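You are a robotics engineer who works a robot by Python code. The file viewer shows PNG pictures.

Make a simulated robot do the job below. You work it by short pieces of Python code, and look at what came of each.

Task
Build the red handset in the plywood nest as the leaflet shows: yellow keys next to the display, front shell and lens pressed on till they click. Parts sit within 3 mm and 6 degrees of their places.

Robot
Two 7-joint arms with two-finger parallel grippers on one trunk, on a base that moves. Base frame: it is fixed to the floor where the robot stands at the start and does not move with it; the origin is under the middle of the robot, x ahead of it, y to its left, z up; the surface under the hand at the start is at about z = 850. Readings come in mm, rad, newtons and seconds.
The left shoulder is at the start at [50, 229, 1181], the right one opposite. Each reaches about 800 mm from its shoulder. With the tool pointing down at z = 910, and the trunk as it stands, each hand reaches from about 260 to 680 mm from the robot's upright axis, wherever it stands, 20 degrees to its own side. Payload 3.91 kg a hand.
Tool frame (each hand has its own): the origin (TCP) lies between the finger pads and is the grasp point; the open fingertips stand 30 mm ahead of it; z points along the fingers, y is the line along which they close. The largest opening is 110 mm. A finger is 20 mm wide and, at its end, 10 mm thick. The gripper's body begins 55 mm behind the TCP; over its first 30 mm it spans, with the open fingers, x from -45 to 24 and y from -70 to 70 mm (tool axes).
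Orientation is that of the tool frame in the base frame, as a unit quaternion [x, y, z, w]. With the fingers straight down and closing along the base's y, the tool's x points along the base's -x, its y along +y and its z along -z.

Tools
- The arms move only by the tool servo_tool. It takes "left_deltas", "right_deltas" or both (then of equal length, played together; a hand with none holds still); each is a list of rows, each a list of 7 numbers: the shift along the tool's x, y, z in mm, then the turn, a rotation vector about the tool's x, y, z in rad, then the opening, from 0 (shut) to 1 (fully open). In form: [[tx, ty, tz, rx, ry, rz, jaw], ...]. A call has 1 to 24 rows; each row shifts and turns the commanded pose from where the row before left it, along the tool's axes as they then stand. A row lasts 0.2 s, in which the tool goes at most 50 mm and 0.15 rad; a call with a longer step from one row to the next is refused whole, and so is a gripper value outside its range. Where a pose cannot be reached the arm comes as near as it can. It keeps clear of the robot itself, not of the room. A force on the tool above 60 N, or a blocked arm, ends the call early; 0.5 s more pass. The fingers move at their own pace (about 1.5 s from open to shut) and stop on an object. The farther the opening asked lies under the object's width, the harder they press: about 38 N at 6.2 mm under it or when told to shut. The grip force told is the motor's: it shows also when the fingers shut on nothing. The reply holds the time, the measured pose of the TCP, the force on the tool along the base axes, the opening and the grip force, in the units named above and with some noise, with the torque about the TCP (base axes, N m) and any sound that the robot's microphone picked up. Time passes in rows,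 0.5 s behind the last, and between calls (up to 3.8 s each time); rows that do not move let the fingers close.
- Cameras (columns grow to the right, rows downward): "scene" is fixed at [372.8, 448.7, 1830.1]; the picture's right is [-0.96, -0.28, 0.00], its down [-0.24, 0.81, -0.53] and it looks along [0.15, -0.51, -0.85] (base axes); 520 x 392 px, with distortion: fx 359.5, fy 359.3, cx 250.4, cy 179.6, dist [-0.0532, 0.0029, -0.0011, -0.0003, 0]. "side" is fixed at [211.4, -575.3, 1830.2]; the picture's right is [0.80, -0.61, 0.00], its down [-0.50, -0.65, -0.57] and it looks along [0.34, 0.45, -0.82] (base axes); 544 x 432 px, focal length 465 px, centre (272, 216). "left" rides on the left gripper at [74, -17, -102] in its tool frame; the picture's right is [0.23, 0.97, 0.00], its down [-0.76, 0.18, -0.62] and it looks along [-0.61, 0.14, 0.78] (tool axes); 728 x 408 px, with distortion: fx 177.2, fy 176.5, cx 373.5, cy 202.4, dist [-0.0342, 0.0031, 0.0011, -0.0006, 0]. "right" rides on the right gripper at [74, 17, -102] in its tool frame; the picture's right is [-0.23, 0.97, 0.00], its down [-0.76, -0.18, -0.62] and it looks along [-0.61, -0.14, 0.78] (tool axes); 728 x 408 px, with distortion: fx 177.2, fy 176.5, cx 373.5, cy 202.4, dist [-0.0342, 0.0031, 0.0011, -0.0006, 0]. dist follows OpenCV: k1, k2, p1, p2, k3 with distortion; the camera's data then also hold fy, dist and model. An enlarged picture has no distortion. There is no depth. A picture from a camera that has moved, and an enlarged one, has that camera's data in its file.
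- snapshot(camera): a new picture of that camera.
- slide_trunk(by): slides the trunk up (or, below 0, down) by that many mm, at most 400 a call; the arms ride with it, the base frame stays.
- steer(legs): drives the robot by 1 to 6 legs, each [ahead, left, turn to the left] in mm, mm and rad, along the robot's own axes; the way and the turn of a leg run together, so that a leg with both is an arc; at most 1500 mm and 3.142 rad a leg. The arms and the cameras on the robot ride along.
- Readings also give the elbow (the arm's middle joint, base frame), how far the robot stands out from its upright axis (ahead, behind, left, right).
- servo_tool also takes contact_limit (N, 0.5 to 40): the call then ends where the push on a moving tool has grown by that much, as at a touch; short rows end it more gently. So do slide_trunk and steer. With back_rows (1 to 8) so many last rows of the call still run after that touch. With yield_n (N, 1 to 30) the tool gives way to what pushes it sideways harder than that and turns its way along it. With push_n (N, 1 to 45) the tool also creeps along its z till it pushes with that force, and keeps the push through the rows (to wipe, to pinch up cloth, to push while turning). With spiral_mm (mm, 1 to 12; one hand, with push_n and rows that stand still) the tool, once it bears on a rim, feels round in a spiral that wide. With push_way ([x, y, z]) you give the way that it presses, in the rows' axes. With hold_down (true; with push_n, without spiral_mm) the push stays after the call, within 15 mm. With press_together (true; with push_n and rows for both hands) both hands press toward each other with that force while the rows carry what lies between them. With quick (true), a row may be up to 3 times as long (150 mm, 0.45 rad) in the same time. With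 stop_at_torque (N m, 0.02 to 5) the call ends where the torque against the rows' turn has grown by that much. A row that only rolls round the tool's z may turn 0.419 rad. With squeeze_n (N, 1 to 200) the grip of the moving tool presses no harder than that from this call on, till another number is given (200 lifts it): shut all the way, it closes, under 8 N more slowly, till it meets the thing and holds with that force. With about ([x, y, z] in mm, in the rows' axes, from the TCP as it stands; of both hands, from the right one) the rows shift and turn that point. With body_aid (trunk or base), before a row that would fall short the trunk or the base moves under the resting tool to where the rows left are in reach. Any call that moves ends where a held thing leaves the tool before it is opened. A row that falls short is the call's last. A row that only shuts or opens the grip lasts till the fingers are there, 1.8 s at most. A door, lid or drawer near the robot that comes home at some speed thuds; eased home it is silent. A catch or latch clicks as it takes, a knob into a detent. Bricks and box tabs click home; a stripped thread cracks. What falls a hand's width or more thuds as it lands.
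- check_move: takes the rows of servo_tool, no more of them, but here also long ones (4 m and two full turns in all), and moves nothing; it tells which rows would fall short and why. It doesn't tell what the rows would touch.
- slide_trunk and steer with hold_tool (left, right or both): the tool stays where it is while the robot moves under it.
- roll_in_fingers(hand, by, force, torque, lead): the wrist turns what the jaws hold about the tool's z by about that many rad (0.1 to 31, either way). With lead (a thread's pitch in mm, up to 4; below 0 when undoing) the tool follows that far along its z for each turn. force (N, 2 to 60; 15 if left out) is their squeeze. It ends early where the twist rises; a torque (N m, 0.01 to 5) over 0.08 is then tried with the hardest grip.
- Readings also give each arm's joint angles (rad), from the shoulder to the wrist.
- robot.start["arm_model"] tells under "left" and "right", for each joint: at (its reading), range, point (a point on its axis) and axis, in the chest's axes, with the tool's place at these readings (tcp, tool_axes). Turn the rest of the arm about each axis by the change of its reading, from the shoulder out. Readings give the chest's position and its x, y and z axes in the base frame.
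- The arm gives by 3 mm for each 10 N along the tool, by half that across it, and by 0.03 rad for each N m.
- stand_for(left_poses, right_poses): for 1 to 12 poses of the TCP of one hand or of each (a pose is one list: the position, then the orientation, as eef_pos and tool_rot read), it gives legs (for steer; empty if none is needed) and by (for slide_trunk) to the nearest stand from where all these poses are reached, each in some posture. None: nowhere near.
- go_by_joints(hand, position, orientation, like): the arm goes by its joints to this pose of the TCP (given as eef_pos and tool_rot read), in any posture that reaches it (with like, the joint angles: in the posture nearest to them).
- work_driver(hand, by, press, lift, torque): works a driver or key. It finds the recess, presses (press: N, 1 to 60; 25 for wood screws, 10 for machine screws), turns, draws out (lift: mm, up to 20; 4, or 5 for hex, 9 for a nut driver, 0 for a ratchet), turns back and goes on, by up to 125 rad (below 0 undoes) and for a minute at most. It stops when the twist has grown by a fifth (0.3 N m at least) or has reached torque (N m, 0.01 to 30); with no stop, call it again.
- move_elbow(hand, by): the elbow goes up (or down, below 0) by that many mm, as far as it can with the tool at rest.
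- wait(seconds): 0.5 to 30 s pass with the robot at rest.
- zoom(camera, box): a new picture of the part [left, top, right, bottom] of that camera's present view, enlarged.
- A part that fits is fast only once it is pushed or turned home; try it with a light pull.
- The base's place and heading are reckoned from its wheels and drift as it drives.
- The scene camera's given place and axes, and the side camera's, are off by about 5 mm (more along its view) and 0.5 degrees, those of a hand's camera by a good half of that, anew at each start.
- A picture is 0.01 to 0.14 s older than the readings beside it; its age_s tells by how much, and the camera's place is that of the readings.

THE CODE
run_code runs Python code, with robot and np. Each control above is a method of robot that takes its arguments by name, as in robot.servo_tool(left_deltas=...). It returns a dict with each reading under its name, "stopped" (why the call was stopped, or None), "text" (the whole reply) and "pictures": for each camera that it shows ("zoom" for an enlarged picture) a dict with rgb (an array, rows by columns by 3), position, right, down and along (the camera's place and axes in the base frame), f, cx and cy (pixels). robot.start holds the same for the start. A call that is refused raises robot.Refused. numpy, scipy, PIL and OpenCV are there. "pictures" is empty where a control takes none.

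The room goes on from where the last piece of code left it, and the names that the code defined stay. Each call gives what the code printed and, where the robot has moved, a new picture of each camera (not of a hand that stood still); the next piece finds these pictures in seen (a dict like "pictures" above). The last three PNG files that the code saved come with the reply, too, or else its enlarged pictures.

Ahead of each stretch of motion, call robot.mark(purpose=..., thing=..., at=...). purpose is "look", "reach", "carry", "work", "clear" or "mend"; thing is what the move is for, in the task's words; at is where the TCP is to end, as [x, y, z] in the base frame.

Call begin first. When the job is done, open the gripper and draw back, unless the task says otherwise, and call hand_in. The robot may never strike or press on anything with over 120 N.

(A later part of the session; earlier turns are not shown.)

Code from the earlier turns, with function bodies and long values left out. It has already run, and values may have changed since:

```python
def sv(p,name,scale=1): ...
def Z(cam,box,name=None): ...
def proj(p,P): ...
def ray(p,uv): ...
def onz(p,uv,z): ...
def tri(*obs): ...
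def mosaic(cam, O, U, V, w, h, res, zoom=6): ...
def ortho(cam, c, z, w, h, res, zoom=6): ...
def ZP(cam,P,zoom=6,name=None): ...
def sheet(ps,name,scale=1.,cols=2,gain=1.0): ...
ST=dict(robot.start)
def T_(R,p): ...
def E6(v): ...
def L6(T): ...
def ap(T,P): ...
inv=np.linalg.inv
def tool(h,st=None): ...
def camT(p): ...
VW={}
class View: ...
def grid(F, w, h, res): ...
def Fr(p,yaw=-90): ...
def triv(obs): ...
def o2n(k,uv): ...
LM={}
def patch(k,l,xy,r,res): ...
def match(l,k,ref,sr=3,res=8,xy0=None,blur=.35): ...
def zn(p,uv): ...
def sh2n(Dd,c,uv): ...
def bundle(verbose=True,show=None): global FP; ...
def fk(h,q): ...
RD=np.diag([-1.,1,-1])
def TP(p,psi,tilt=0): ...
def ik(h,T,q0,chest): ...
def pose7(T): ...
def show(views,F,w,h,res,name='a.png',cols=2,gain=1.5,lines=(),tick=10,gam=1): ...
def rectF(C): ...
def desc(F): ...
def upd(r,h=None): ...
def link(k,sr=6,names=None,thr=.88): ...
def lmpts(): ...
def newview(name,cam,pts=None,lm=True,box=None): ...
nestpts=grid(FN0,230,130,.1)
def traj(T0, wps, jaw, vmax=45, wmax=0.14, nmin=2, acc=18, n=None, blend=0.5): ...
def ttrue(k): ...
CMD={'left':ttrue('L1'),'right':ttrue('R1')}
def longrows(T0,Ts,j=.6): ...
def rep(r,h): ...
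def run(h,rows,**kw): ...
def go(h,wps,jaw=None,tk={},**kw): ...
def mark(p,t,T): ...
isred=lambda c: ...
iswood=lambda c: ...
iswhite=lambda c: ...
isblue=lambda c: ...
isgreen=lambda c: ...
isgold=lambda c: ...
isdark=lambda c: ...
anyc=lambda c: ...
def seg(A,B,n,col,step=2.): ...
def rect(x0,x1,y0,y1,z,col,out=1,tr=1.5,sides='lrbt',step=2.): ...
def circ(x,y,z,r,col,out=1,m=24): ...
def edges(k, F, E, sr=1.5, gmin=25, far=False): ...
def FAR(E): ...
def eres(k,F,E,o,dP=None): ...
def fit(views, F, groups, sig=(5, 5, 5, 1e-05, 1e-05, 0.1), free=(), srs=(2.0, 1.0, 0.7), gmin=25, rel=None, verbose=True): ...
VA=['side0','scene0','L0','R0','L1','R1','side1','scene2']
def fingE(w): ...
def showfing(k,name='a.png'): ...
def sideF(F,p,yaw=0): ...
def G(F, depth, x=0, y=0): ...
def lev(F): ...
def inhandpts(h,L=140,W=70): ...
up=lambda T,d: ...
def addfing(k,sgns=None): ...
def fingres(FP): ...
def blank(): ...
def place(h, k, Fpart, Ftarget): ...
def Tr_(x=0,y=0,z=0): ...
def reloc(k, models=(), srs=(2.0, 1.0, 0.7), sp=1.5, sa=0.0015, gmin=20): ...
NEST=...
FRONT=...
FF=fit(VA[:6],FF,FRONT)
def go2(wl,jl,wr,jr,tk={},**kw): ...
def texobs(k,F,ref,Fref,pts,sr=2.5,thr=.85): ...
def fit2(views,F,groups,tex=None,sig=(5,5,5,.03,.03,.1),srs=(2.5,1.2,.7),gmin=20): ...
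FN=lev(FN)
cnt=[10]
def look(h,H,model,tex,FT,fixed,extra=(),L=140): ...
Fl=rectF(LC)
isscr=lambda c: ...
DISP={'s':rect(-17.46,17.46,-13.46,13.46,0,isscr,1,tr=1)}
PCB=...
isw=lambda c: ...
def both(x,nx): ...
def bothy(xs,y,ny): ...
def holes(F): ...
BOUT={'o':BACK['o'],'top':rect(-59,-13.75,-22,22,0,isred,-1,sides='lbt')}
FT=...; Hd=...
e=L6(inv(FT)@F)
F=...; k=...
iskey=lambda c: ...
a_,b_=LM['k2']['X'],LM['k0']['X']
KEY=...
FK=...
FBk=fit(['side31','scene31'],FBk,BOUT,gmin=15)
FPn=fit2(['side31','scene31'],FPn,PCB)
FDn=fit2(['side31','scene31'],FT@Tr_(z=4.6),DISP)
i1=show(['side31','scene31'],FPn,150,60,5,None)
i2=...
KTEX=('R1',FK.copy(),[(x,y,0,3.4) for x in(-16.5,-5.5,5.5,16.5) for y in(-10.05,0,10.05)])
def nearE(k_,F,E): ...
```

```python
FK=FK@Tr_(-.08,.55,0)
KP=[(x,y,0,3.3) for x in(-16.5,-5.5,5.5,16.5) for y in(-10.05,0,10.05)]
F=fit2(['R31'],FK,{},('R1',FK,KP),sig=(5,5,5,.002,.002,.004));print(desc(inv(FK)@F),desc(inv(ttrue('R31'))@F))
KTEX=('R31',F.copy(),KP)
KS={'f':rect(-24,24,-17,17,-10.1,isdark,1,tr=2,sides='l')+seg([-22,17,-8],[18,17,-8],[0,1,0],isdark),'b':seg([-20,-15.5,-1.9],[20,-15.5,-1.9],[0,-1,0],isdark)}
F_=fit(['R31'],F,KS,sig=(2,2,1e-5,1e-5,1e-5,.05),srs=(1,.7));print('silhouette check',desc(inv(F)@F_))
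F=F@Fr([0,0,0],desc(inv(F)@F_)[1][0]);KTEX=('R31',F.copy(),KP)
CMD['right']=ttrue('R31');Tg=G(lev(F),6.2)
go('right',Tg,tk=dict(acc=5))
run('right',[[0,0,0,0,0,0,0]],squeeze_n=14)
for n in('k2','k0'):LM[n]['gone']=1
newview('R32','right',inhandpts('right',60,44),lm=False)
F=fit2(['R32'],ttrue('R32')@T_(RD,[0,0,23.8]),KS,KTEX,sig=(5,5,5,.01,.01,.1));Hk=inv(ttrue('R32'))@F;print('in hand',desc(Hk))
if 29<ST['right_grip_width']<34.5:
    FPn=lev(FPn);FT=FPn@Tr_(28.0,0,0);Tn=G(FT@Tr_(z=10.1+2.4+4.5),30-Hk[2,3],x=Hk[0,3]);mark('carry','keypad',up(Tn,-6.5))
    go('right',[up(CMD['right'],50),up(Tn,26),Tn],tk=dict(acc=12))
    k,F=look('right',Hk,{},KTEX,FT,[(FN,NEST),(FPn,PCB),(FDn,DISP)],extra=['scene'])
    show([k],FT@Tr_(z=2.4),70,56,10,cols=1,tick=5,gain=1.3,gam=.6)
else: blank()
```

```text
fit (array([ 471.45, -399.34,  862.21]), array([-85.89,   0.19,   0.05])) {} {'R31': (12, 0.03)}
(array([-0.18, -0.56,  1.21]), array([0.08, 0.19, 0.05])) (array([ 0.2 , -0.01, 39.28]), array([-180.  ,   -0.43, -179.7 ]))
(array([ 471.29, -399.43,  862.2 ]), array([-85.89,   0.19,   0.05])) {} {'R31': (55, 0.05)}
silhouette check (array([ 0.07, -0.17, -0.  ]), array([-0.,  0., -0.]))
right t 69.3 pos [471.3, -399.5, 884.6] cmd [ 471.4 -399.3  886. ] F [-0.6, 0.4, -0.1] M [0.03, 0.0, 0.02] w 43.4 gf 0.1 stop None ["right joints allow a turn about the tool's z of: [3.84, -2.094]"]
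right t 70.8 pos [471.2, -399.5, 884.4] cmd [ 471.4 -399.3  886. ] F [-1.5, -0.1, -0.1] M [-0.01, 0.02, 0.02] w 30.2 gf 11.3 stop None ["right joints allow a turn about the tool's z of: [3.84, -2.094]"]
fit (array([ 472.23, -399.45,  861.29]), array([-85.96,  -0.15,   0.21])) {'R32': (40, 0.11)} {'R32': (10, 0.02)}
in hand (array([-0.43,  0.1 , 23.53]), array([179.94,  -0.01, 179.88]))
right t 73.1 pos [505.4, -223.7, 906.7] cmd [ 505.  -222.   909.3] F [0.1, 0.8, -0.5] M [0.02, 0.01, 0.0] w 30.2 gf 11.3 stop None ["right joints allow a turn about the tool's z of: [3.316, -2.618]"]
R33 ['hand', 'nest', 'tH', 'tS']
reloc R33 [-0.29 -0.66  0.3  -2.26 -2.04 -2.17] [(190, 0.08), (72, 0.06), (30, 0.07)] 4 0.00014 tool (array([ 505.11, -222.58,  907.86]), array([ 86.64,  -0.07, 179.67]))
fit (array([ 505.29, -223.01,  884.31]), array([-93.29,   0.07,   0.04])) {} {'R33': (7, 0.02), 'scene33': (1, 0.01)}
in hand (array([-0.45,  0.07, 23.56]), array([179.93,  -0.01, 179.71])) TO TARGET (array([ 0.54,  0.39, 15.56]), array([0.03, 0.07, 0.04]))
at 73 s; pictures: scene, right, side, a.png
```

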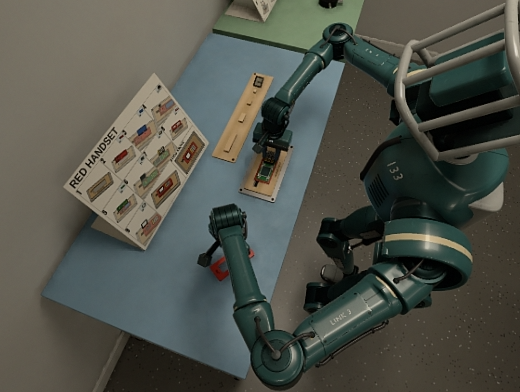

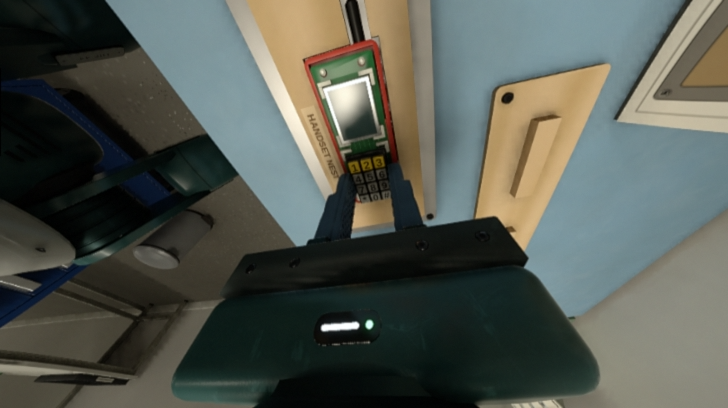

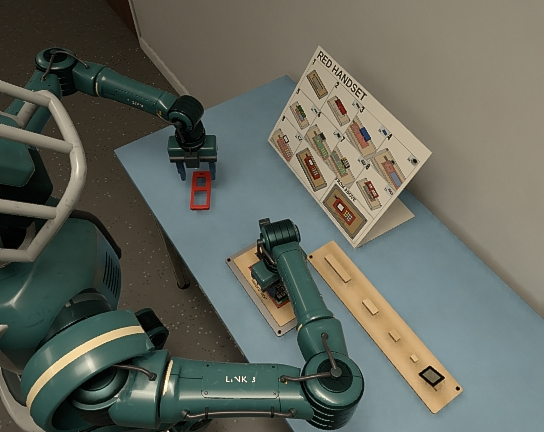

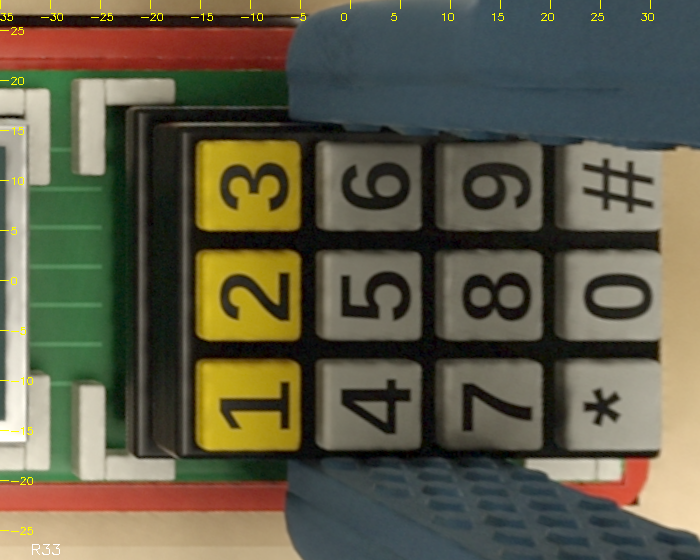

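```python
run('right',[[.35,-.2,1.2,0,0,0,0],[.2,-.15,1.0,0,0,0,0]],contact_limit=2.5)
FX=[(FN,NEST),(FPn,PCB),(FDn,DISP)]
k,F=look('right',Hk,{},KTEX,FT,FX);e=L6(inv(FT)@F)
if abs(e[0])<.6 and abs(e[1])<.6:
    dz=e[2]-10.9
    run('right',[[.6*e[0],-.6*e[1],dz/4,0,0,0,0]]+[[0,0,dz/4,0,0,0,0]]*3,contact_limit=2.5)
    k,F=look('right',Hk,{},KTEX,FT,FX)
show([k],FT@Tr_(z=2.4),70,56,10,cols=1,tick=5,gain=1.3,gam=.6)
```

```text
right t 73.9 pos [505.3, -224.1, 904.5] cmd [ 504.8 -222.   905.7] F [0.1, 0.5, -0.8] M [0.01, 0.0, 0.03] w 30.2 gf 11.6 stop None ["right joints allow a turn about the tool's z of: [3.316, -2.618]"]
R34 ['hand', 'nest', 'tH', 'tS']
reloc R34 [-0.86 -1.09  0.04 -0.14 -3.09 -1.77] [(189, 0.07), (77, 0.05), (30, 0.07)] 4 0.00027 tool (array([ 504.89, -222.35,  905.57]), array([ 86.66,  -0.07, 179.58]))
fit (array([ 505.17, -222.64,  882.27]), array([-93.32,   0.34,   0.13])) {} {'R34': (8, 0.01)}
in hand (array([-0.3 ,  0.12, 23.29]), array([179.99,  -0.26, 179.71])) TO TARGET (array([ 0.18,  0.25, 13.53]), array([0.  , 0.34, 0.13]))
right t 75.3 pos [504.4, -221.8, 904.4] cmd [ 504.4 -221.8  904.4] F [-0.3, -0.6, -0.2] M [0.0, 0.0, 0.0] w 30.2 gf 11.2 stop stopped in row 4 (right hand): the force on the tool changed by as much as was asked; the commanded pose now lies on the row's line, as far along as the tool got ["right joints allow a turn about the tool's z of: [3.316, -2.618]", "stopped in row 4 (right hand): the force on the tool changed by as much as was asked; the commanded pose now lies on the row's line, as far along as the tool got"]
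R35 ['hand', 'nest', 'tH', 'tS']
reloc R35 [ 0.57 -1.36 -1.04 -1.62 -2.94 -2.29] [(188, 0.07), (71, 0.05), (31, 0.07)] 4 0.00041 tool (array([ 504.32, -221.42,  904.83]), array([ 86.69,  -0.06, 179.76]))
fit (array([ 504.51, -221.78,  881.41]), array([-93.31,   0.21,  -0.13])) {} {'R35': (5, 0.01)}
in hand (array([-0.37,  0.11, 23.42]), array([180.  ,  -0.15, 179.63])) TO TARGET (array([-0.63, -0.46, 12.66]), array([ 0.01,  0.21, -0.13]))
at 75 s; pictures: scene, side, a.png
```

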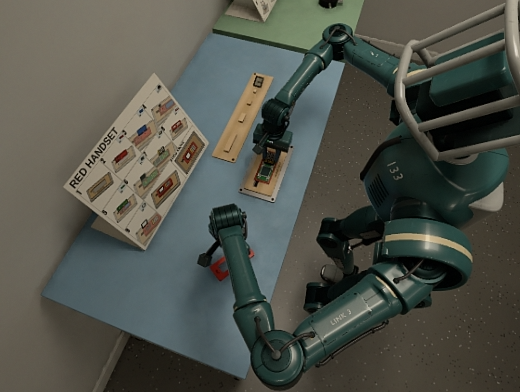

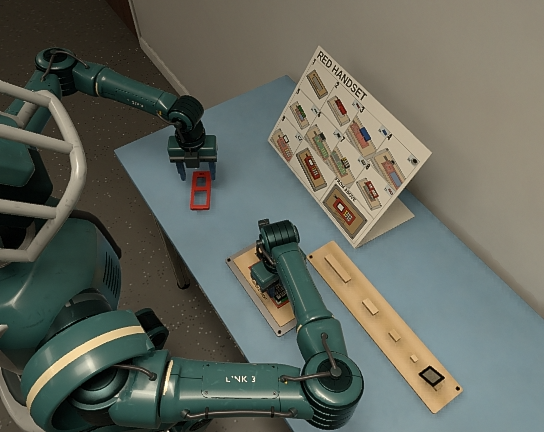

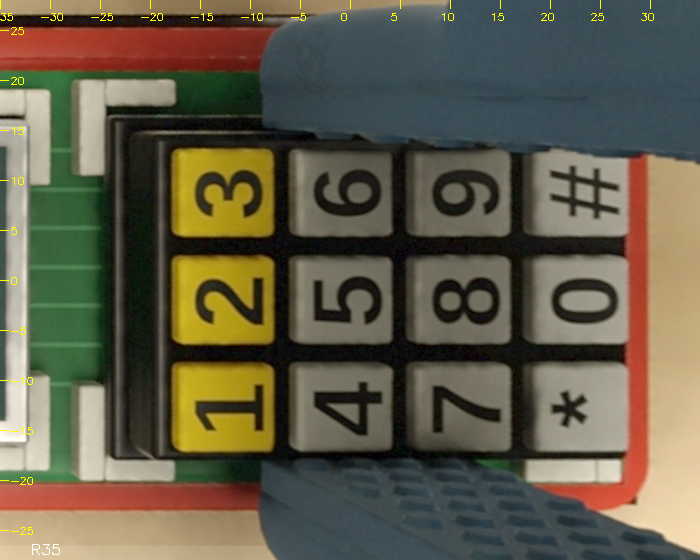

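```python
run('right',[[-.45,.45,0,0,0,0,0]]+[[0,0,.6,0,0,0,0]]*3,contact_limit=2.5)
k,F=look('right',Hk,{},KTEX,FT,FX)
show([k],FT@Tr_(z=2.4),70,56,10,cols=1,tick=5,gain=1.3,gam=.6)
```

```text
right t 76.7 pos [505.9, -222.3, 905.1] cmd [ 505.9 -222.3  905.1] F [-0.7, 0.2, 0.2] M [0.0, -0.04, 0.02] w 30.2 gf 11.4 stop stopped in row 4 (right hand): the force on the tool changed by as much as was asked; the commanded pose now lies on the row's line, as far along as the tool got ["right joints allow a turn about the tool's z of: [3.316, -2.618]", "stopped in row 4 (right hand): the force on the tool changed by as much as was asked; the commanded pose now lies on the row's line, as far along as the tool got"]
R36 ['hand', 'nest', 'tH', 'tS']
reloc R36 [ 1.24 -1.97 -0.3  -1.69 -1.39 -1.16] [(189, 0.07), (75, 0.05), (30, 0.11)] 4 0.00027 tool (array([ 505.39, -222.08,  904.9 ]), array([ 86.69,  -0.08, 179.58]))
fit (array([ 505.67, -222.36,  881.62]), array([-93.3 ,   0.36,   0.12])) {} {'R36': (8, 0.01)}
in hand (array([-0.3 ,  0.12, 23.29]), array([179.99,  -0.28, 179.7 ])) TO TARGET (array([-0.13,  0.73, 12.87]), array([0.02, 0.36, 0.12]))
at 77 s; pictures: scene, side, a.png
```

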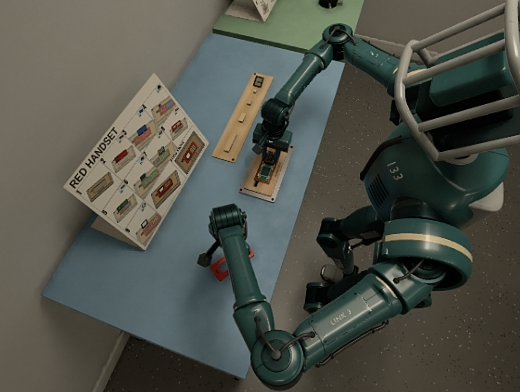

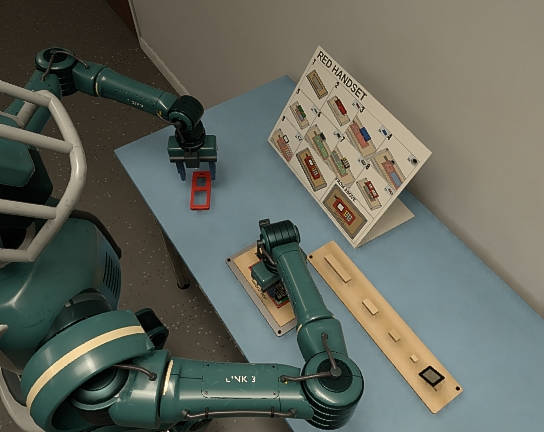

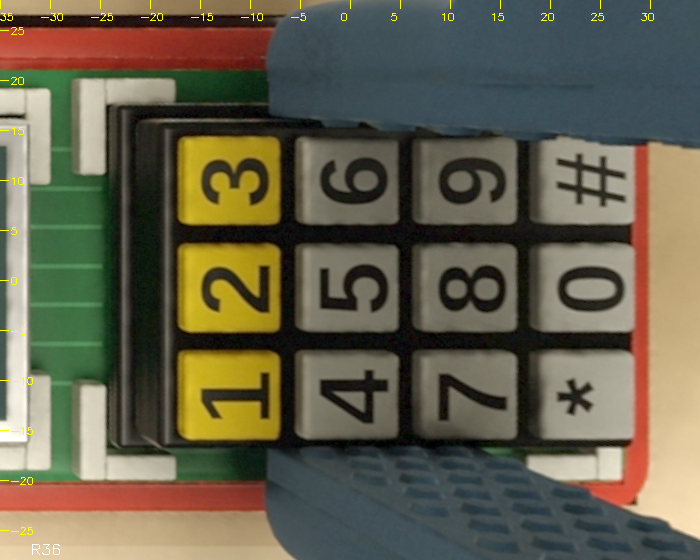

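```python
run('right',[[.05,-.5,0,0,0,0,0]]+[[0,0,.45,0,0,0,0]]*4,contact_limit=3)
k,F=look('right',Hk,{},KTEX,FT,FX)
show([k],FT@Tr_(z=2.4),70,56,10,cols=1,tick=5,gain=1.3,gam=.6)
```

```text
right t 77.9 pos [504.8, -221.7, 902.8] cmd [ 504.9 -222.   903.1] F [-0.7, -0.4, -0.4] M [0.01, 0.01, 0.01] w 30.2 gf 11.2 stop None ["right joints allow a turn about the tool's z of: [3.316, -2.618]"]
R37 ['hand', 'nest', 'tH', 'tS']
reloc R37 [ 0.63 -0.02 -0.1  -1.94 -3.36 -2.47] [(189, 0.12), (78, 0.12), (31, 0.04)] 4 0.00086 tool (array([ 504.75, -221.59,  902.68]), array([ 86.7 ,  -0.18, 179.81]))
fit (array([ 504.93, -221.83,  879.38]), array([-93.29,   0.42,  -0.15])) {} {'R37': (7, 0.01)}
in hand (array([-0.3 ,  0.12, 23.3 ]), array([179.99,  -0.24, 179.66])) TO TARGET (array([-0.61, -0.03, 10.63]), array([ 0.03,  0.42, -0.15]))
at 78 s; pictures: scene, side, a.png
```

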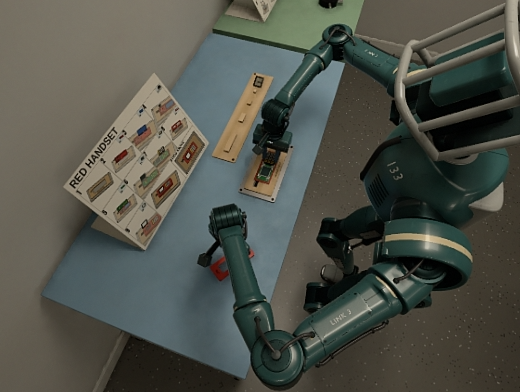

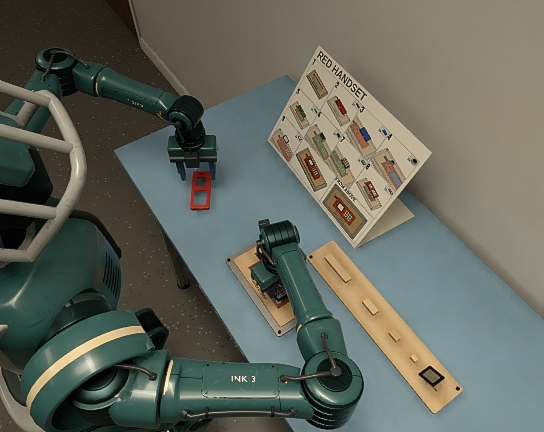

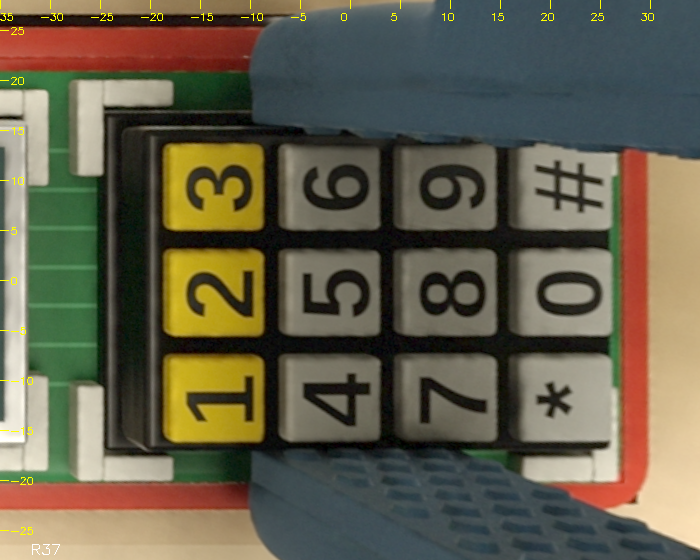

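```python
LENS={'w':FAR(rect(-15,15,-11,11,0,isdark,-1,tr=1,step=1.5)),'o':FAR(rect(-21,21,-17,17,-.2,isdark,1,tr=3,step=1.5))}
Fl=fit(['side0','scene0','L0','L1','R4','R12'],Fl,LENS,sig=(5,5,5,.1,.1,.1),free=[(g,a) for g in 'wo' for a in 'lw'],srs=(2,1.2,.7))
FF=fit(VA[:6],FF,FRONT)
newview('L38','left',grid(FF,150,70,.2));reloc('L38',[(FF,FRONT)],srs=(3,2,1,.7));CMD['left']=ttrue('L38');print(desc(inv(CMD['left'])@FF))
wps=[up(CMD['right'],55),up(G(Fl,-45),8),G(Fl,-12)]
print(robot.check_move(right_deltas=longrows(CMD['right'],wps+[G(Fl,3)]))['text'])
mark('clear','keypad',up(CMD['right'],40))
run('right',[[0,0,0,0,0,0,.36]])
mark('reach','front shell',G(FF,6))
go2([G(FF,-5)],.56,wps,.41,tk=dict(acc=14))
newview('R39','right',grid(Fl,70,60,.15),lm=False);reloc('R39',[(Fl,LENS)],srs=(3,2,1,.7));print(desc(inv(ttrue('R39'))@Fl));cnt[0]=41
newview('L39','left',grid(FF,150,70,.2));reloc('L39',[(FF,FRONT)],srs=(3,2,1,.7));CMD['left']=ttrue('L39');print(desc(inv(CMD['left'])@FF))
newview('side39','side',nestpts,lm=False);newview('scene39','scene',nestpts,lm=False);vv=['side39','scene39']
FBk=fit(vv,FBk,BOUT,gmin=15)
PCB2={'o':PCB['o'],'b':sum([both(x,n_) for x,n_ in((-48.05,-1),(-2.05,1),(1,-1),(55,1))],[])+bothy((-44,-11),19,1)+bothy((4,47),20,1)}
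PCB2['b']=[(e[0]-[0,0,.53],)+e[1:] for e in PCB2['b']]
FPn=fit2(vv,FPn,PCB2);print('board',desc(inv(FBk)@FPn),'shell',desc(inv(FN)@FBk))
FDn=fit2(vv,FDn,DISP);print('display',desc(inv(FBk)@FDn))
FKn=fit2(vv,FT@Tr_(z=10.1),{},KTEX);print('keypad',desc(inv(FBk)@FKn))
i1=show(vv,FPn,150,60,5,None)
sheet([np.vstack(i1)]+show(['R39'],Fl,62,50,12,None,tick=5,gam=.55,gain=1.3),'a.png')
```

```text
(array([ 638.65, -560.56,  868.91]), array([-94.89, -29.04,   0.65])) {'w.l': 0.02, 'w.w': -0.06, 'o.l': 0.0, 'o.w': -0.07} {'side0': (73, 0.02), 'scene0': (73, 0.04), 'L0': (73, 0.02), 'L1': (71, 0.02), 'R4': (66, 0.03), 'R12': (69, 0.02)}
(array([522.37, 137.08, 860.41]), array([-125.24,    0.  ,   -0.  ])) {} {'side0': (199, 0.09), 'scene0': (199, 0.03), 'L0': (199, 0.03), 'R0': (199, 0.05), 'L1': (199, 0.04), 'R1': (192, 0.04)}
L38 ['grille', 'leaf4', 'leaf5']
reloc L38 [-0.04 -0.78  0.67 -2.96  1.56  0.61] [(254, 0.04)] 3 0.0008 tool (array([523.13, 138.09, 936.15]), array([  54.57,   -0.02, -179.97]))
(array([-1.29, -0.  , 75.74]), array([ 179.81,    0.02, -179.97]))
every row is in reach
right t 78.5 pos [504.8, -221.8, 902.8] cmd [ 504.7 -221.6  902.7] F [0.1, -0.8, 0.7] M [0.0, 0.0, 0.0] w 39.2 gf 0.1 stop None ["right joints allow a turn about the tool's z of: [3.316, -2.618]"]
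left t 81.6 pos [521.0, 137.4, 896.5] cmd [522.4 137.1 895.4] F [0.1, 0.0, -0.2] M [-0.01, -0.03, 0.04] w 61.0 gf 0.0 stop None ["left joints allow a turn about the tool's z of: [4.887, -1.047]", "right joints allow a turn about the tool's z of: [4.189, -1.92]"]
right t 81.6 pos [638.8, -542.1, 905.2] cmd [ 639.9 -540.2  905.6] F [0.3, 0.1, -0.1] M [0.02, 0.02, 0.0] w 45.2 gf 0.1 stop None ["left joints allow a turn about the tool's z of: [4.887, -1.047]", "right joints allow a turn about the tool's z of: [4.189, -1.92]"]
reloc R39 [ 0.65 -0.81 -0.89  0.28  0.16 -0.28] [(73, 0.01)] 0  tool (array([ 638.78, -541.23,  905.07]), array([ 84.76,  29.02, 179.05]))
(array([ 0.7 ,  0.96, 40.99]), array([179.69,   0.01, 179.88]))
L39 ['grille', 'leaf4']
reloc L39 [-0.34 -2.15  0.53 -3.31  1.8  -1.35] [(254, 0.04)] 2 0.0006 tool (array([522.32, 137.92, 895.3 ]), array([  54.54,    0.06, -179.93]))
(array([-0.62,  0.58, 34.89]), array([ 179.78,   -0.06, -179.93]))
(array([ 506.98, -194.07,  867.01]), array([-93.27,   0.  ,   0.  ])) {} {'side39': (135, 0.04), 'scene39': (135, 0.06)}
fit (array([ 506.34, -194.15,  868.79]), array([-93.51,   0.09,   0.05])) {'side39': (94, 0.04), 'scene39': (69, 0.05)} {}
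board (array([ 0.12, -0.63,  1.77]), array([-0.24,  0.09,  0.05])) shell (array([ 0.13, -0.72,  2.96]), array([0.07, 0.  , 0.  ]))
fit (array([ 507.81, -169.57,  873.85]), array([-93.42,   0.24,  -0.12])) {'side39': (56, 0.02), 'scene39': (56, 0.03)} {}
display (array([-24.51,  -0.57,   6.84]), array([-0.15,  0.24, -0.12]))
fit (array([ 504.78, -221.64,  879.31]), array([-93.25,  -0.2 ,   0.12])) {} {'side39': (12, 0.04), 'scene39': (12, 0.03)}
keypad (array([27.65, -0.62, 12.3 ]), array([ 0.02, -0.2 ,  0.12]))
at 82 s; pictures: scene, right, left, side, a.png
```

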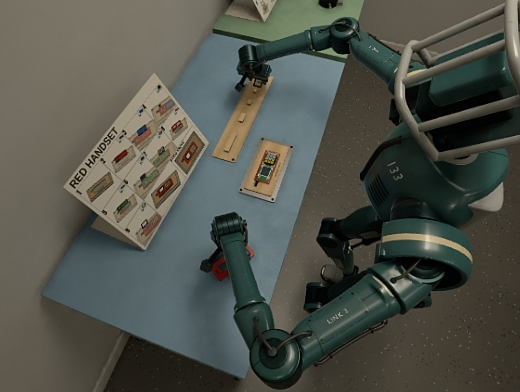

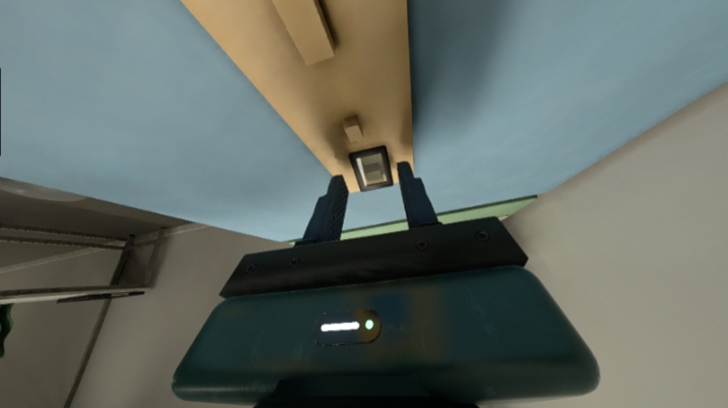

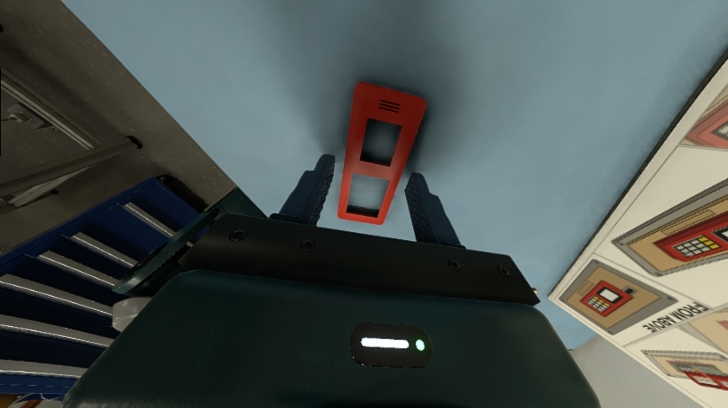

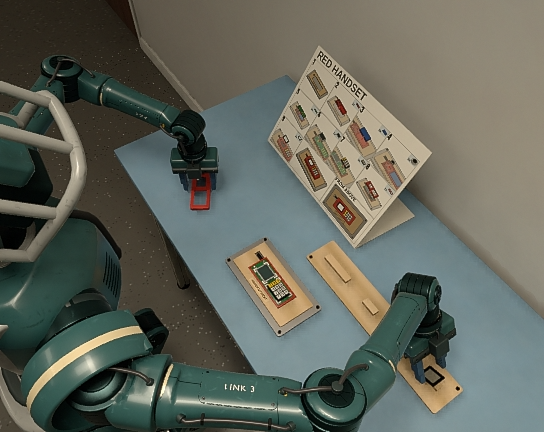

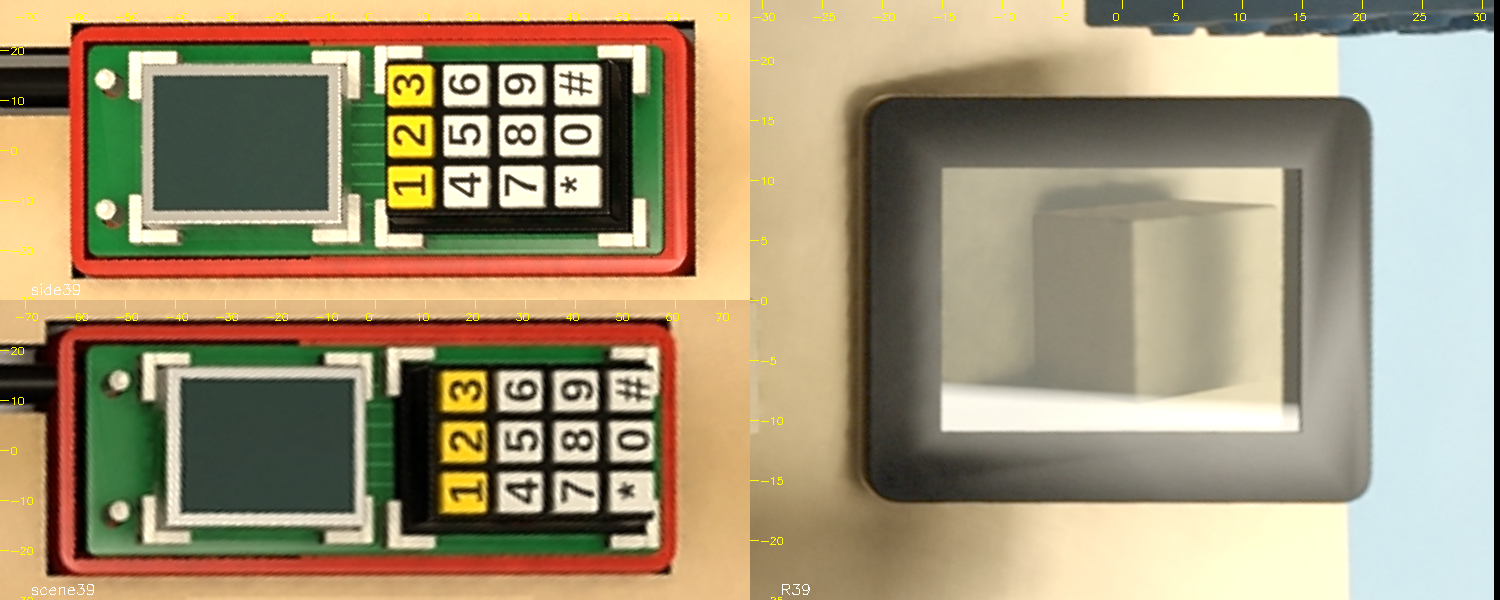

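```python
go('left',G(FF,6),tk=dict(acc=5))
run('left',[[0,0,0,0,0,0,0]],squeeze_n=36)
LM['grille']['gone']=1
newview('L40','left',inhandpts('left',135,60),lm=False)
F=fit2(['L40'],ttrue('L40')@T_(RD,[0,0,24]),FRONT);Hf=inv(ttrue('L40'))@F;print('in hand',desc(Hf))
if 46<ST['left_grip_width']<50.5:
    FT=lev(FBk)@Fr([0,-.45,0],-.12);Tn=G(FT@Tr_(z=9.8+12.3+5),30-Hf[2,3],x=Hf[0,3]);mark('carry','front shell',up(Tn,-17))
    r=go('left',[up(CMD['left'],60),up(Tn,25),Tn],tk=dict(acc=12));print(r['left_joint angles'])
    k,F=look('left',Hf,FRONT,None,FT,[(FN,NEST)],extra=['side'])
blank()
```

```text
left t 82.5 pos [523.3, 134.9, 885.2] cmd [522.4 137.1 884.4] F [0.5, -0.1, -0.7] M [-0.02, -0.01, -0.04] w 61.0 gf 0.0 stop None ["left joints allow a turn about the tool's z of: [4.887, -1.047]"]
left t 83.6 pos [523.3, 134.9, 885.1] cmd [522.4 137.1 884.4] F [-0.3, 0.6, -0.3] M [0.0, 0.0, 0.02] w 49.8 gf 38.0 stop None ["left joints allow a turn about the tool's z of: [4.887, -1.047]"]
fit (array([522.87, 136.83, 861.79]), array([-124.99,    0.33,   -0.24])) {'L40': (237, 0.03)} {}
in hand (array([ 0.74, -0.09, 23.75]), array([-179.97,   -0.09,  179.96]))
left t 86.6 pos [507.9, -195.7, 917.0] cmd [ 506.5 -194.8  917.9] F [0.4, 0.0, -0.3] M [0.02, -0.01, 0.01] w 49.8 gf 37.9 stop None ["left joints allow a turn about the tool's z of: [5.934, 0.0]"]
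[1.415, -0.127, -1.628, 1.265, -1.709, 1.489, 2.92]
L41 ['leaf4', 'tH']
reloc L41 [0.33 0.1  0.56 1.79 0.26 1.05] [(119, 0.03)] 2 0.00034 tool (array([ 507.43, -196.54,  917.17]), array([ 86.83,  -0.16, 179.82]))
fit (array([ 507.48, -195.87,  893.12]), array([-93.21,   0.07,   0.28])) {'L41': (207, 0.04), 'side41': (81, 0.04)} {}
in hand (array([ 0.61, -0.06, 24.05]), array([-179.96,    0.09, -179.91])) TO TARGET (array([ 1.76,  1.06, 26.11]), array([0.18, 0.07, 0.28]))
at 87 s; pictures: scene, left, side, z.png
```

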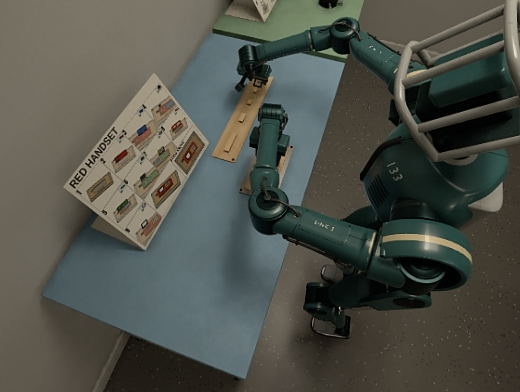

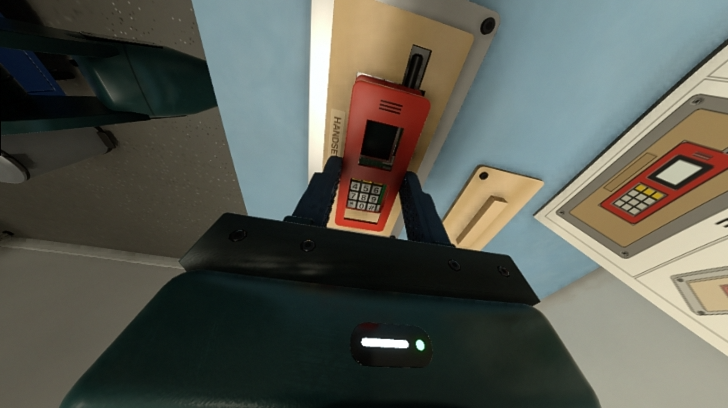

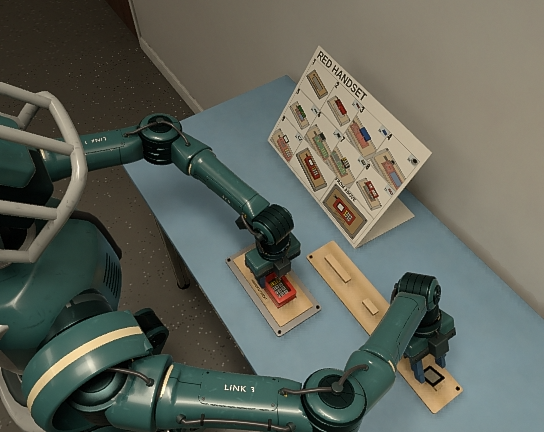

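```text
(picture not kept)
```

```python
go('left',place('left',k,Fr(F[:3,3]*.85+.15*np.r_[FT[:2,3],F[2,3]],-93.27),FT@Tr_(z=15.6)),tk=dict(acc=3))
k,F=look('left',Hf,FRONT,None,FT,[(FN,NEST)],extra=['side']);e=L6(inv(FT)@F)
if abs(e[0])<1 and abs(e[1])<1 and abs(e[5])<.012:
    dz=e[2]-9.3
    run('left',[[.7*e[0],-.7*e[1],dz/6,0,0,.6*e[5],0]]+[[0,0,dz/6,0,0,0,0]]*5,contact_limit=4)
    k,F=look('left',Hf,FRONT,None,FT,[(FN,NEST)],extra=['side'])
print(desc(inv(FBk)@F))
show([k,'side'+k[1:]],F,150,64,6,gain=1.5,gam=.8)
```

```text
left t 87.7 pos [507.9, -195.3, 906.2] cmd [ 506.6 -195.   906.7] F [-1.2, 0.9, 1.2] M [-0.03, 0.0, -0.01] w 49.8 gf 38.6 stop None ["left joints allow a turn about the tool's z of: [5.934, 0.0]"]
L42 ['leaf4', 'tH']
reloc L42 [-0.03  0.37  1.65  7.82  3.06 -3.28] [(115, 0.09)] 2 0.00308 tool (array([ 507.51, -194.22,  905.08]), array([ 87.12,  -0.49, 179.77]))
fit (array([ 507.57, -193.07,  881.46]), array([-92.97,   0.46,  -0.26])) {'L42': (198, 0.05), 'side42': (87, 0.28)} {}
in hand (array([ 0.95, -0.1 , 23.63]), array([-179.91,    0.03,  179.51])) TO TARGET (array([-1.04,  0.98, 14.44]), array([ 0.42,  0.46, -0.26]))
(array([-1.04,  0.53, 14.44]), array([ 0.3 ,  0.46, -0.26]))
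at 88 s; pictures: scene, left, side, a.png
```

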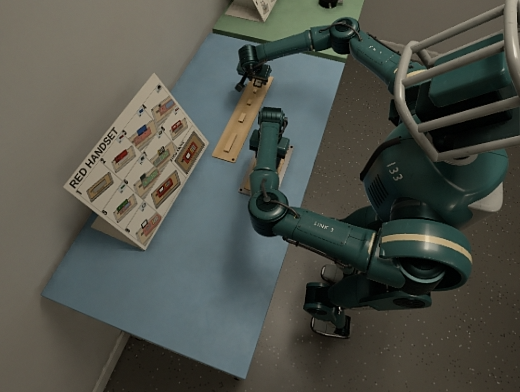

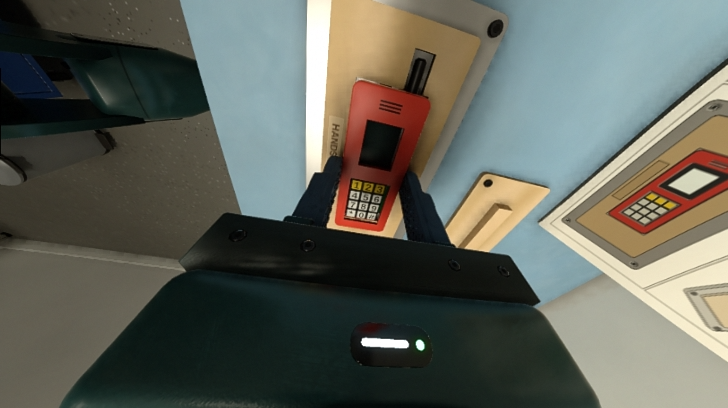

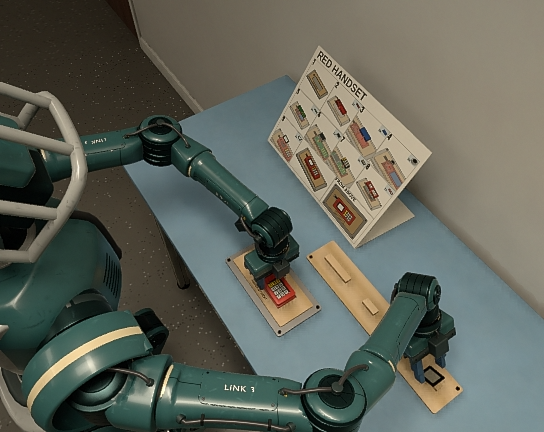

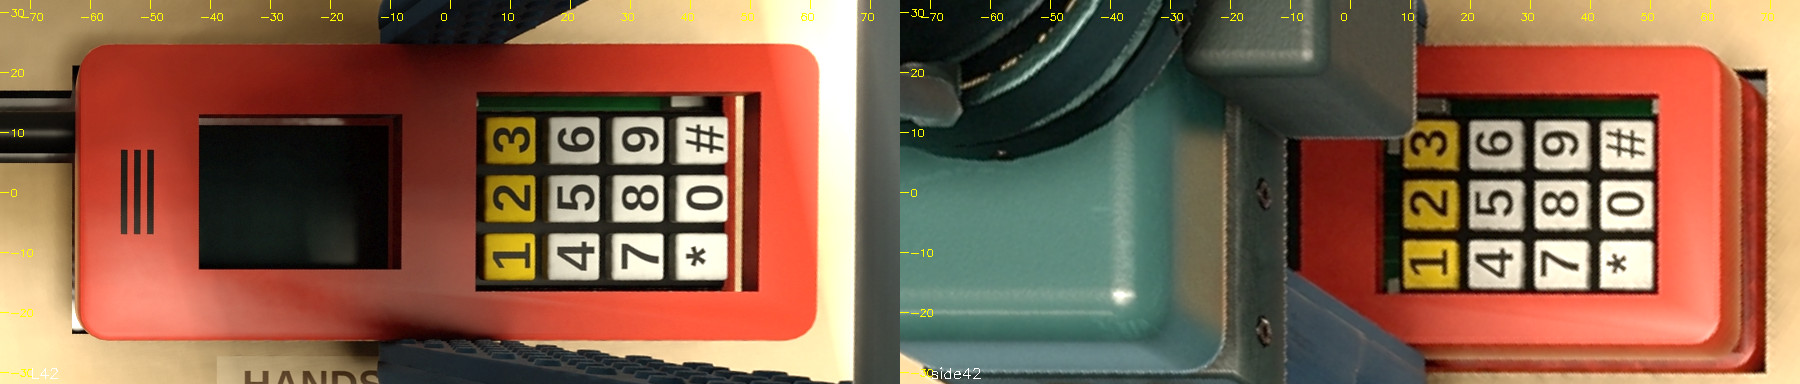

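```python
for n in LM:
    if n.startswith('leaf'): LM[n]['gone']=1;LM[n]['obs'].pop('L42',None)
VW['L42'].d[:]=0;reloc('L42',[(FN,NEST)],srs=(2.5,1.5,1,.7),sa=.001)
def relf(k):
    Ff=fit2([k],ttrue(k)@Hf,FRONT);Fk=fit2([k],FKn,{},KTEX,sig=(5,5,.1,.002,.002,.1))
    print('front in back',desc(inv(FBk)@Ff),'keypad moved',desc(inv(FKn)@Fk))
    Fs=fit2(['side'+k[1:]],Ff,FRONT,sig=(5,5,.05,.002,.002,.1));print('by side',desc(inv(FBk)@Fs));return Ff
F=relf('L42');blank()
```

```text
reloc L42 [ 0.5  -1.01  1.72  0.98  0.82 -1.67] [(114, 0.15)] 1 0.00579 tool (array([ 507.71, -193.84,  904.68]), array([ 86.96,  -0.1 , 179.73]))
fit (array([ 507.79, -193.11,  880.78]), array([-93.08,   0.07,   0.19])) {'L42': (198, 0.04)} {}
fit (array([ 505.64, -220.73,  878.88]), array([-93.06,   0.18,   0.04])) {} {'L42': (12, 0.05)}
front in back (array([-1.01,  0.75, 13.77]), array([0.19, 0.07, 0.19])) keypad moved (array([-0.96,  0.8 , -0.42]), array([ 0.19,  0.38, -0.08]))
fit (array([ 507.5 , -192.78,  880.78]), array([-93.21,   0.05,   0.23])) {'side42': (87, 0.02)} {}
by side (array([-1.32,  0.44, 13.77]), array([0.06, 0.05, 0.23]))
at 88 s; pictures: z.png
```

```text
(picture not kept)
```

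```python
Fk=fit2(['side42'],FKn,{},KTEX,sig=(5,5,.02,.002,.002,.1));print(desc(inv(FKn)@Fk))
Fs=fit2(['side42'],F,FRONT,sig=(5,5,3,.004,.004,.1));print(desc(inv(FBk)@Fs))
newview('L42b','left',np.vstack([inhandpts('left'),grid(FN,220,110,.12).reshape(-1,3)]));reloc('L42b',[(FN,NEST)],srs=(2.5,1.5,1,.7),sa=.001)
print(VW['L42'].T0[:3,3],VW['L42b'].T0[:3,3],{tuple(p['position'].round(1).tolist()) for p in VW['L42'].tiles.values()})
def box(F,x0,x1,y0,y1,z=0): return ap(F,[[x0,y0,z],[x1,y0,z],[x1,y1,z],[x0,y1,z],[x0,y0,z]])
show(['L42'],FN,220,110,7,cols=1,lines=[box(FN,-100,100,-45.2,44.95),box(FN,-86.03,-62.8,7.12,20.96),box(FN,-62.8,62.8,-25.76,25.76)])
```

```text
fit (array([ 504.82, -221.63,  879.31]), array([-93.23,  -0.01,   0.1 ])) {} {'side42': (12, 0.02)}
(array([-0.01,  0.03,  0.  ]), array([ 0.02,  0.18, -0.02]))
fit (array([ 507.38, -192.94,  881.16]), array([-93.23,  -0.01,   0.21])) {'side42': (87, 0.01)} {}
(array([-1.16,  0.33, 14.15]), array([ 0.04, -0.01,  0.21]))
L42b ['tH']
reloc L42b [ 0.7  -1.22  1.74  0.01 -0.04 -1.41] [(116, 0.16)] 1 0.00643 tool (array([ 507.78, -193.77,  904.61]), array([ 86.92,  -0.04, 179.74]))
[ 493.4 -119.  1008.7] [ 493.4 -119.  1008.7] {(493.4, -119.0, 1008.7)}
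at 88 s; pictures: a.png
```

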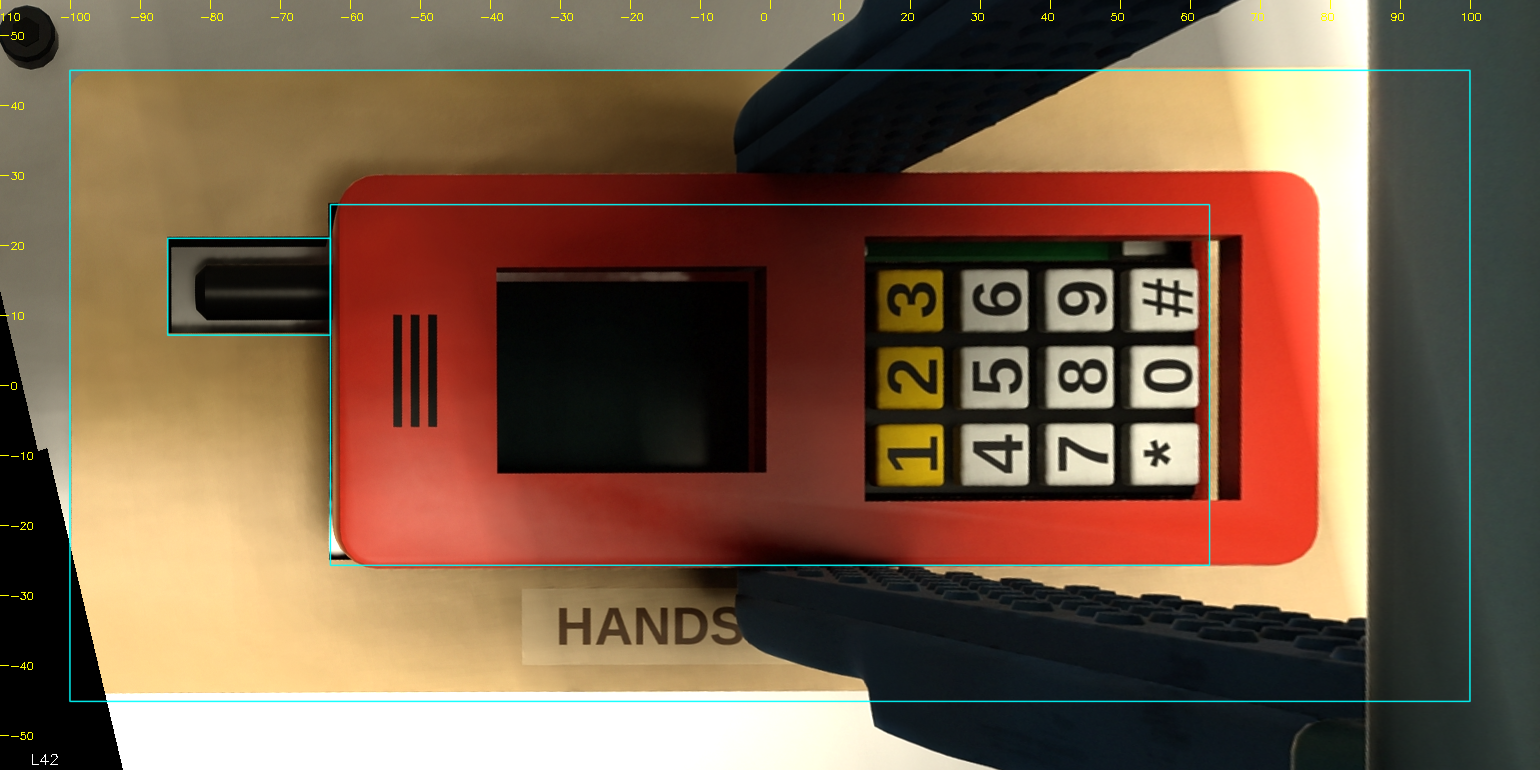

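```python
NEST2={'s':NEST['s'],'o':NEST['o']}
VW['L42'].d[:]=0;reloc('L42',[(FN,NEST2)],srs=(2.5,1.5,1,.7))
F=relf('L42');F=fit2(['L42','side42'],F,FRONT);print(desc(inv(FT)@F));blank()
```

```text
reloc L42 [-0.21  0.09  0.05  0.31 -1.46  0.91] [(86, 0.02)] 1 0.00042 tool (array([ 506.69, -193.91,  906.72]), array([ 86.77,  -0.06, 179.73]))
fit (array([ 506.78, -193.19,  882.82]), array([-93.27,   0.03,   0.19])) {'L42': (198, 0.04)} {}
fit (array([ 504.64, -221.93,  879.49]), array([-93.28,  -0.32,   0.09])) {} {'L42': (12, 0.02)}
front in back (array([-0.87, -0.25, 15.81]), array([-0.  ,  0.03,  0.19])) keypad moved (array([ 0.3 , -0.12,  0.18]), array([-0.03, -0.12, -0.04]))
fit (array([ 506.87, -193.55,  882.81]), array([-93.25,  -0.06,   0.1 ])) {'side42': (87, 0.03)} {}
by side (array([-0.52, -0.14, 15.8 ]), array([ 0.02, -0.06,  0.1 ]))
fit (array([ 506.82, -193.38,  882.57]), array([-93.21,  -0.04,   0.39])) {'L42': (198, 0.05), 'side42': (87, 0.09)} {}
(array([-0.68,  0.25, 15.56]), array([ 0.18, -0.04,  0.39]))
at 88 s; pictures: z.png
```

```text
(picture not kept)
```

```python
CMD['left']=ttrue('L42')
run('left',[[-.55,-.25,1.2,0,0,.001,0]]+[[0,0,d,0,0,0,0] for d in(1.3,1.2,1,1,.8,.6)],contact_limit=4)
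k,F=look('left',Hf,FRONT,None,FT,[(FN,NEST2)],extra=['side']);F=relf(k)
show([k,'side'+k[1:]],F,150,64,6,gain=1.5,gam=.8)
```

```text
left t 89.5 pos [506.6, -194.2, 902.5] cmd [ 506.6 -194.2  902.5] F [-0.5, -0.2, -0.5] M [-0.03, 0.0, 0.05] w 49.8 gf 38.4 stop stopped in row 6 (left hand): the force on the tool changed by as much as was asked; the commanded pose now lies on the row's line, as far along as the tool got ["left joints allow a turn about the tool's z of: [5.934, 0.0]", 'heard: snap', "stopped in row 6 (left hand): the force on the tool changed by as much as was asked; the commanded pose now lies on the row's line, as far along as the tool got"]
L43 ['tH']
reloc L43 [ 0.08 -0.38 -0.98 -0.09 -1.22  0.82] [(85, 0.02)] 1 0.00036 tool (array([ 506.61, -195.47,  902.26]), array([ 86.75,  -0.17, 179.84]))
fit (array([ 506.66, -194.8 ,  878.23]), array([-93.26,   0.1 ,   0.16])) {'L43': (210, 0.03), 'side43': (85, 0.03)} {}
in hand (array([ 0.6 , -0.05, 24.04]), array([-179.98,    0.07, -180.  ])) TO TARGET (array([ 0.74,  0.17, 11.22]), array([0.13, 0.1 , 0.16]))
fit (array([ 506.64, -194.7 ,  878.39]), array([-93.29,   0.16,   0.08])) {'L43': (210, 0.04)} {}
fit (array([ 504.54, -222.7 ,  879.56]), array([-93.34,  -0.36,   0.16])) {} {'L43': (12, 0.02)}
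front in back (array([ 0.64, -0.31, 11.38]), array([-0.02,  0.16,  0.08])) keypad moved (array([ 1.08, -0.18,  0.25]), array([-0.09, -0.16,  0.03]))
fit (array([ 506.62, -194.92,  878.38]), array([-93.24,   0.06,   0.05])) {'side43': (85, 0.02)} {}
by side (array([ 0.86, -0.31, 11.37]), array([0.03, 0.06, 0.05]))
at 89 s; pictures: scene, left, side, a.png
```

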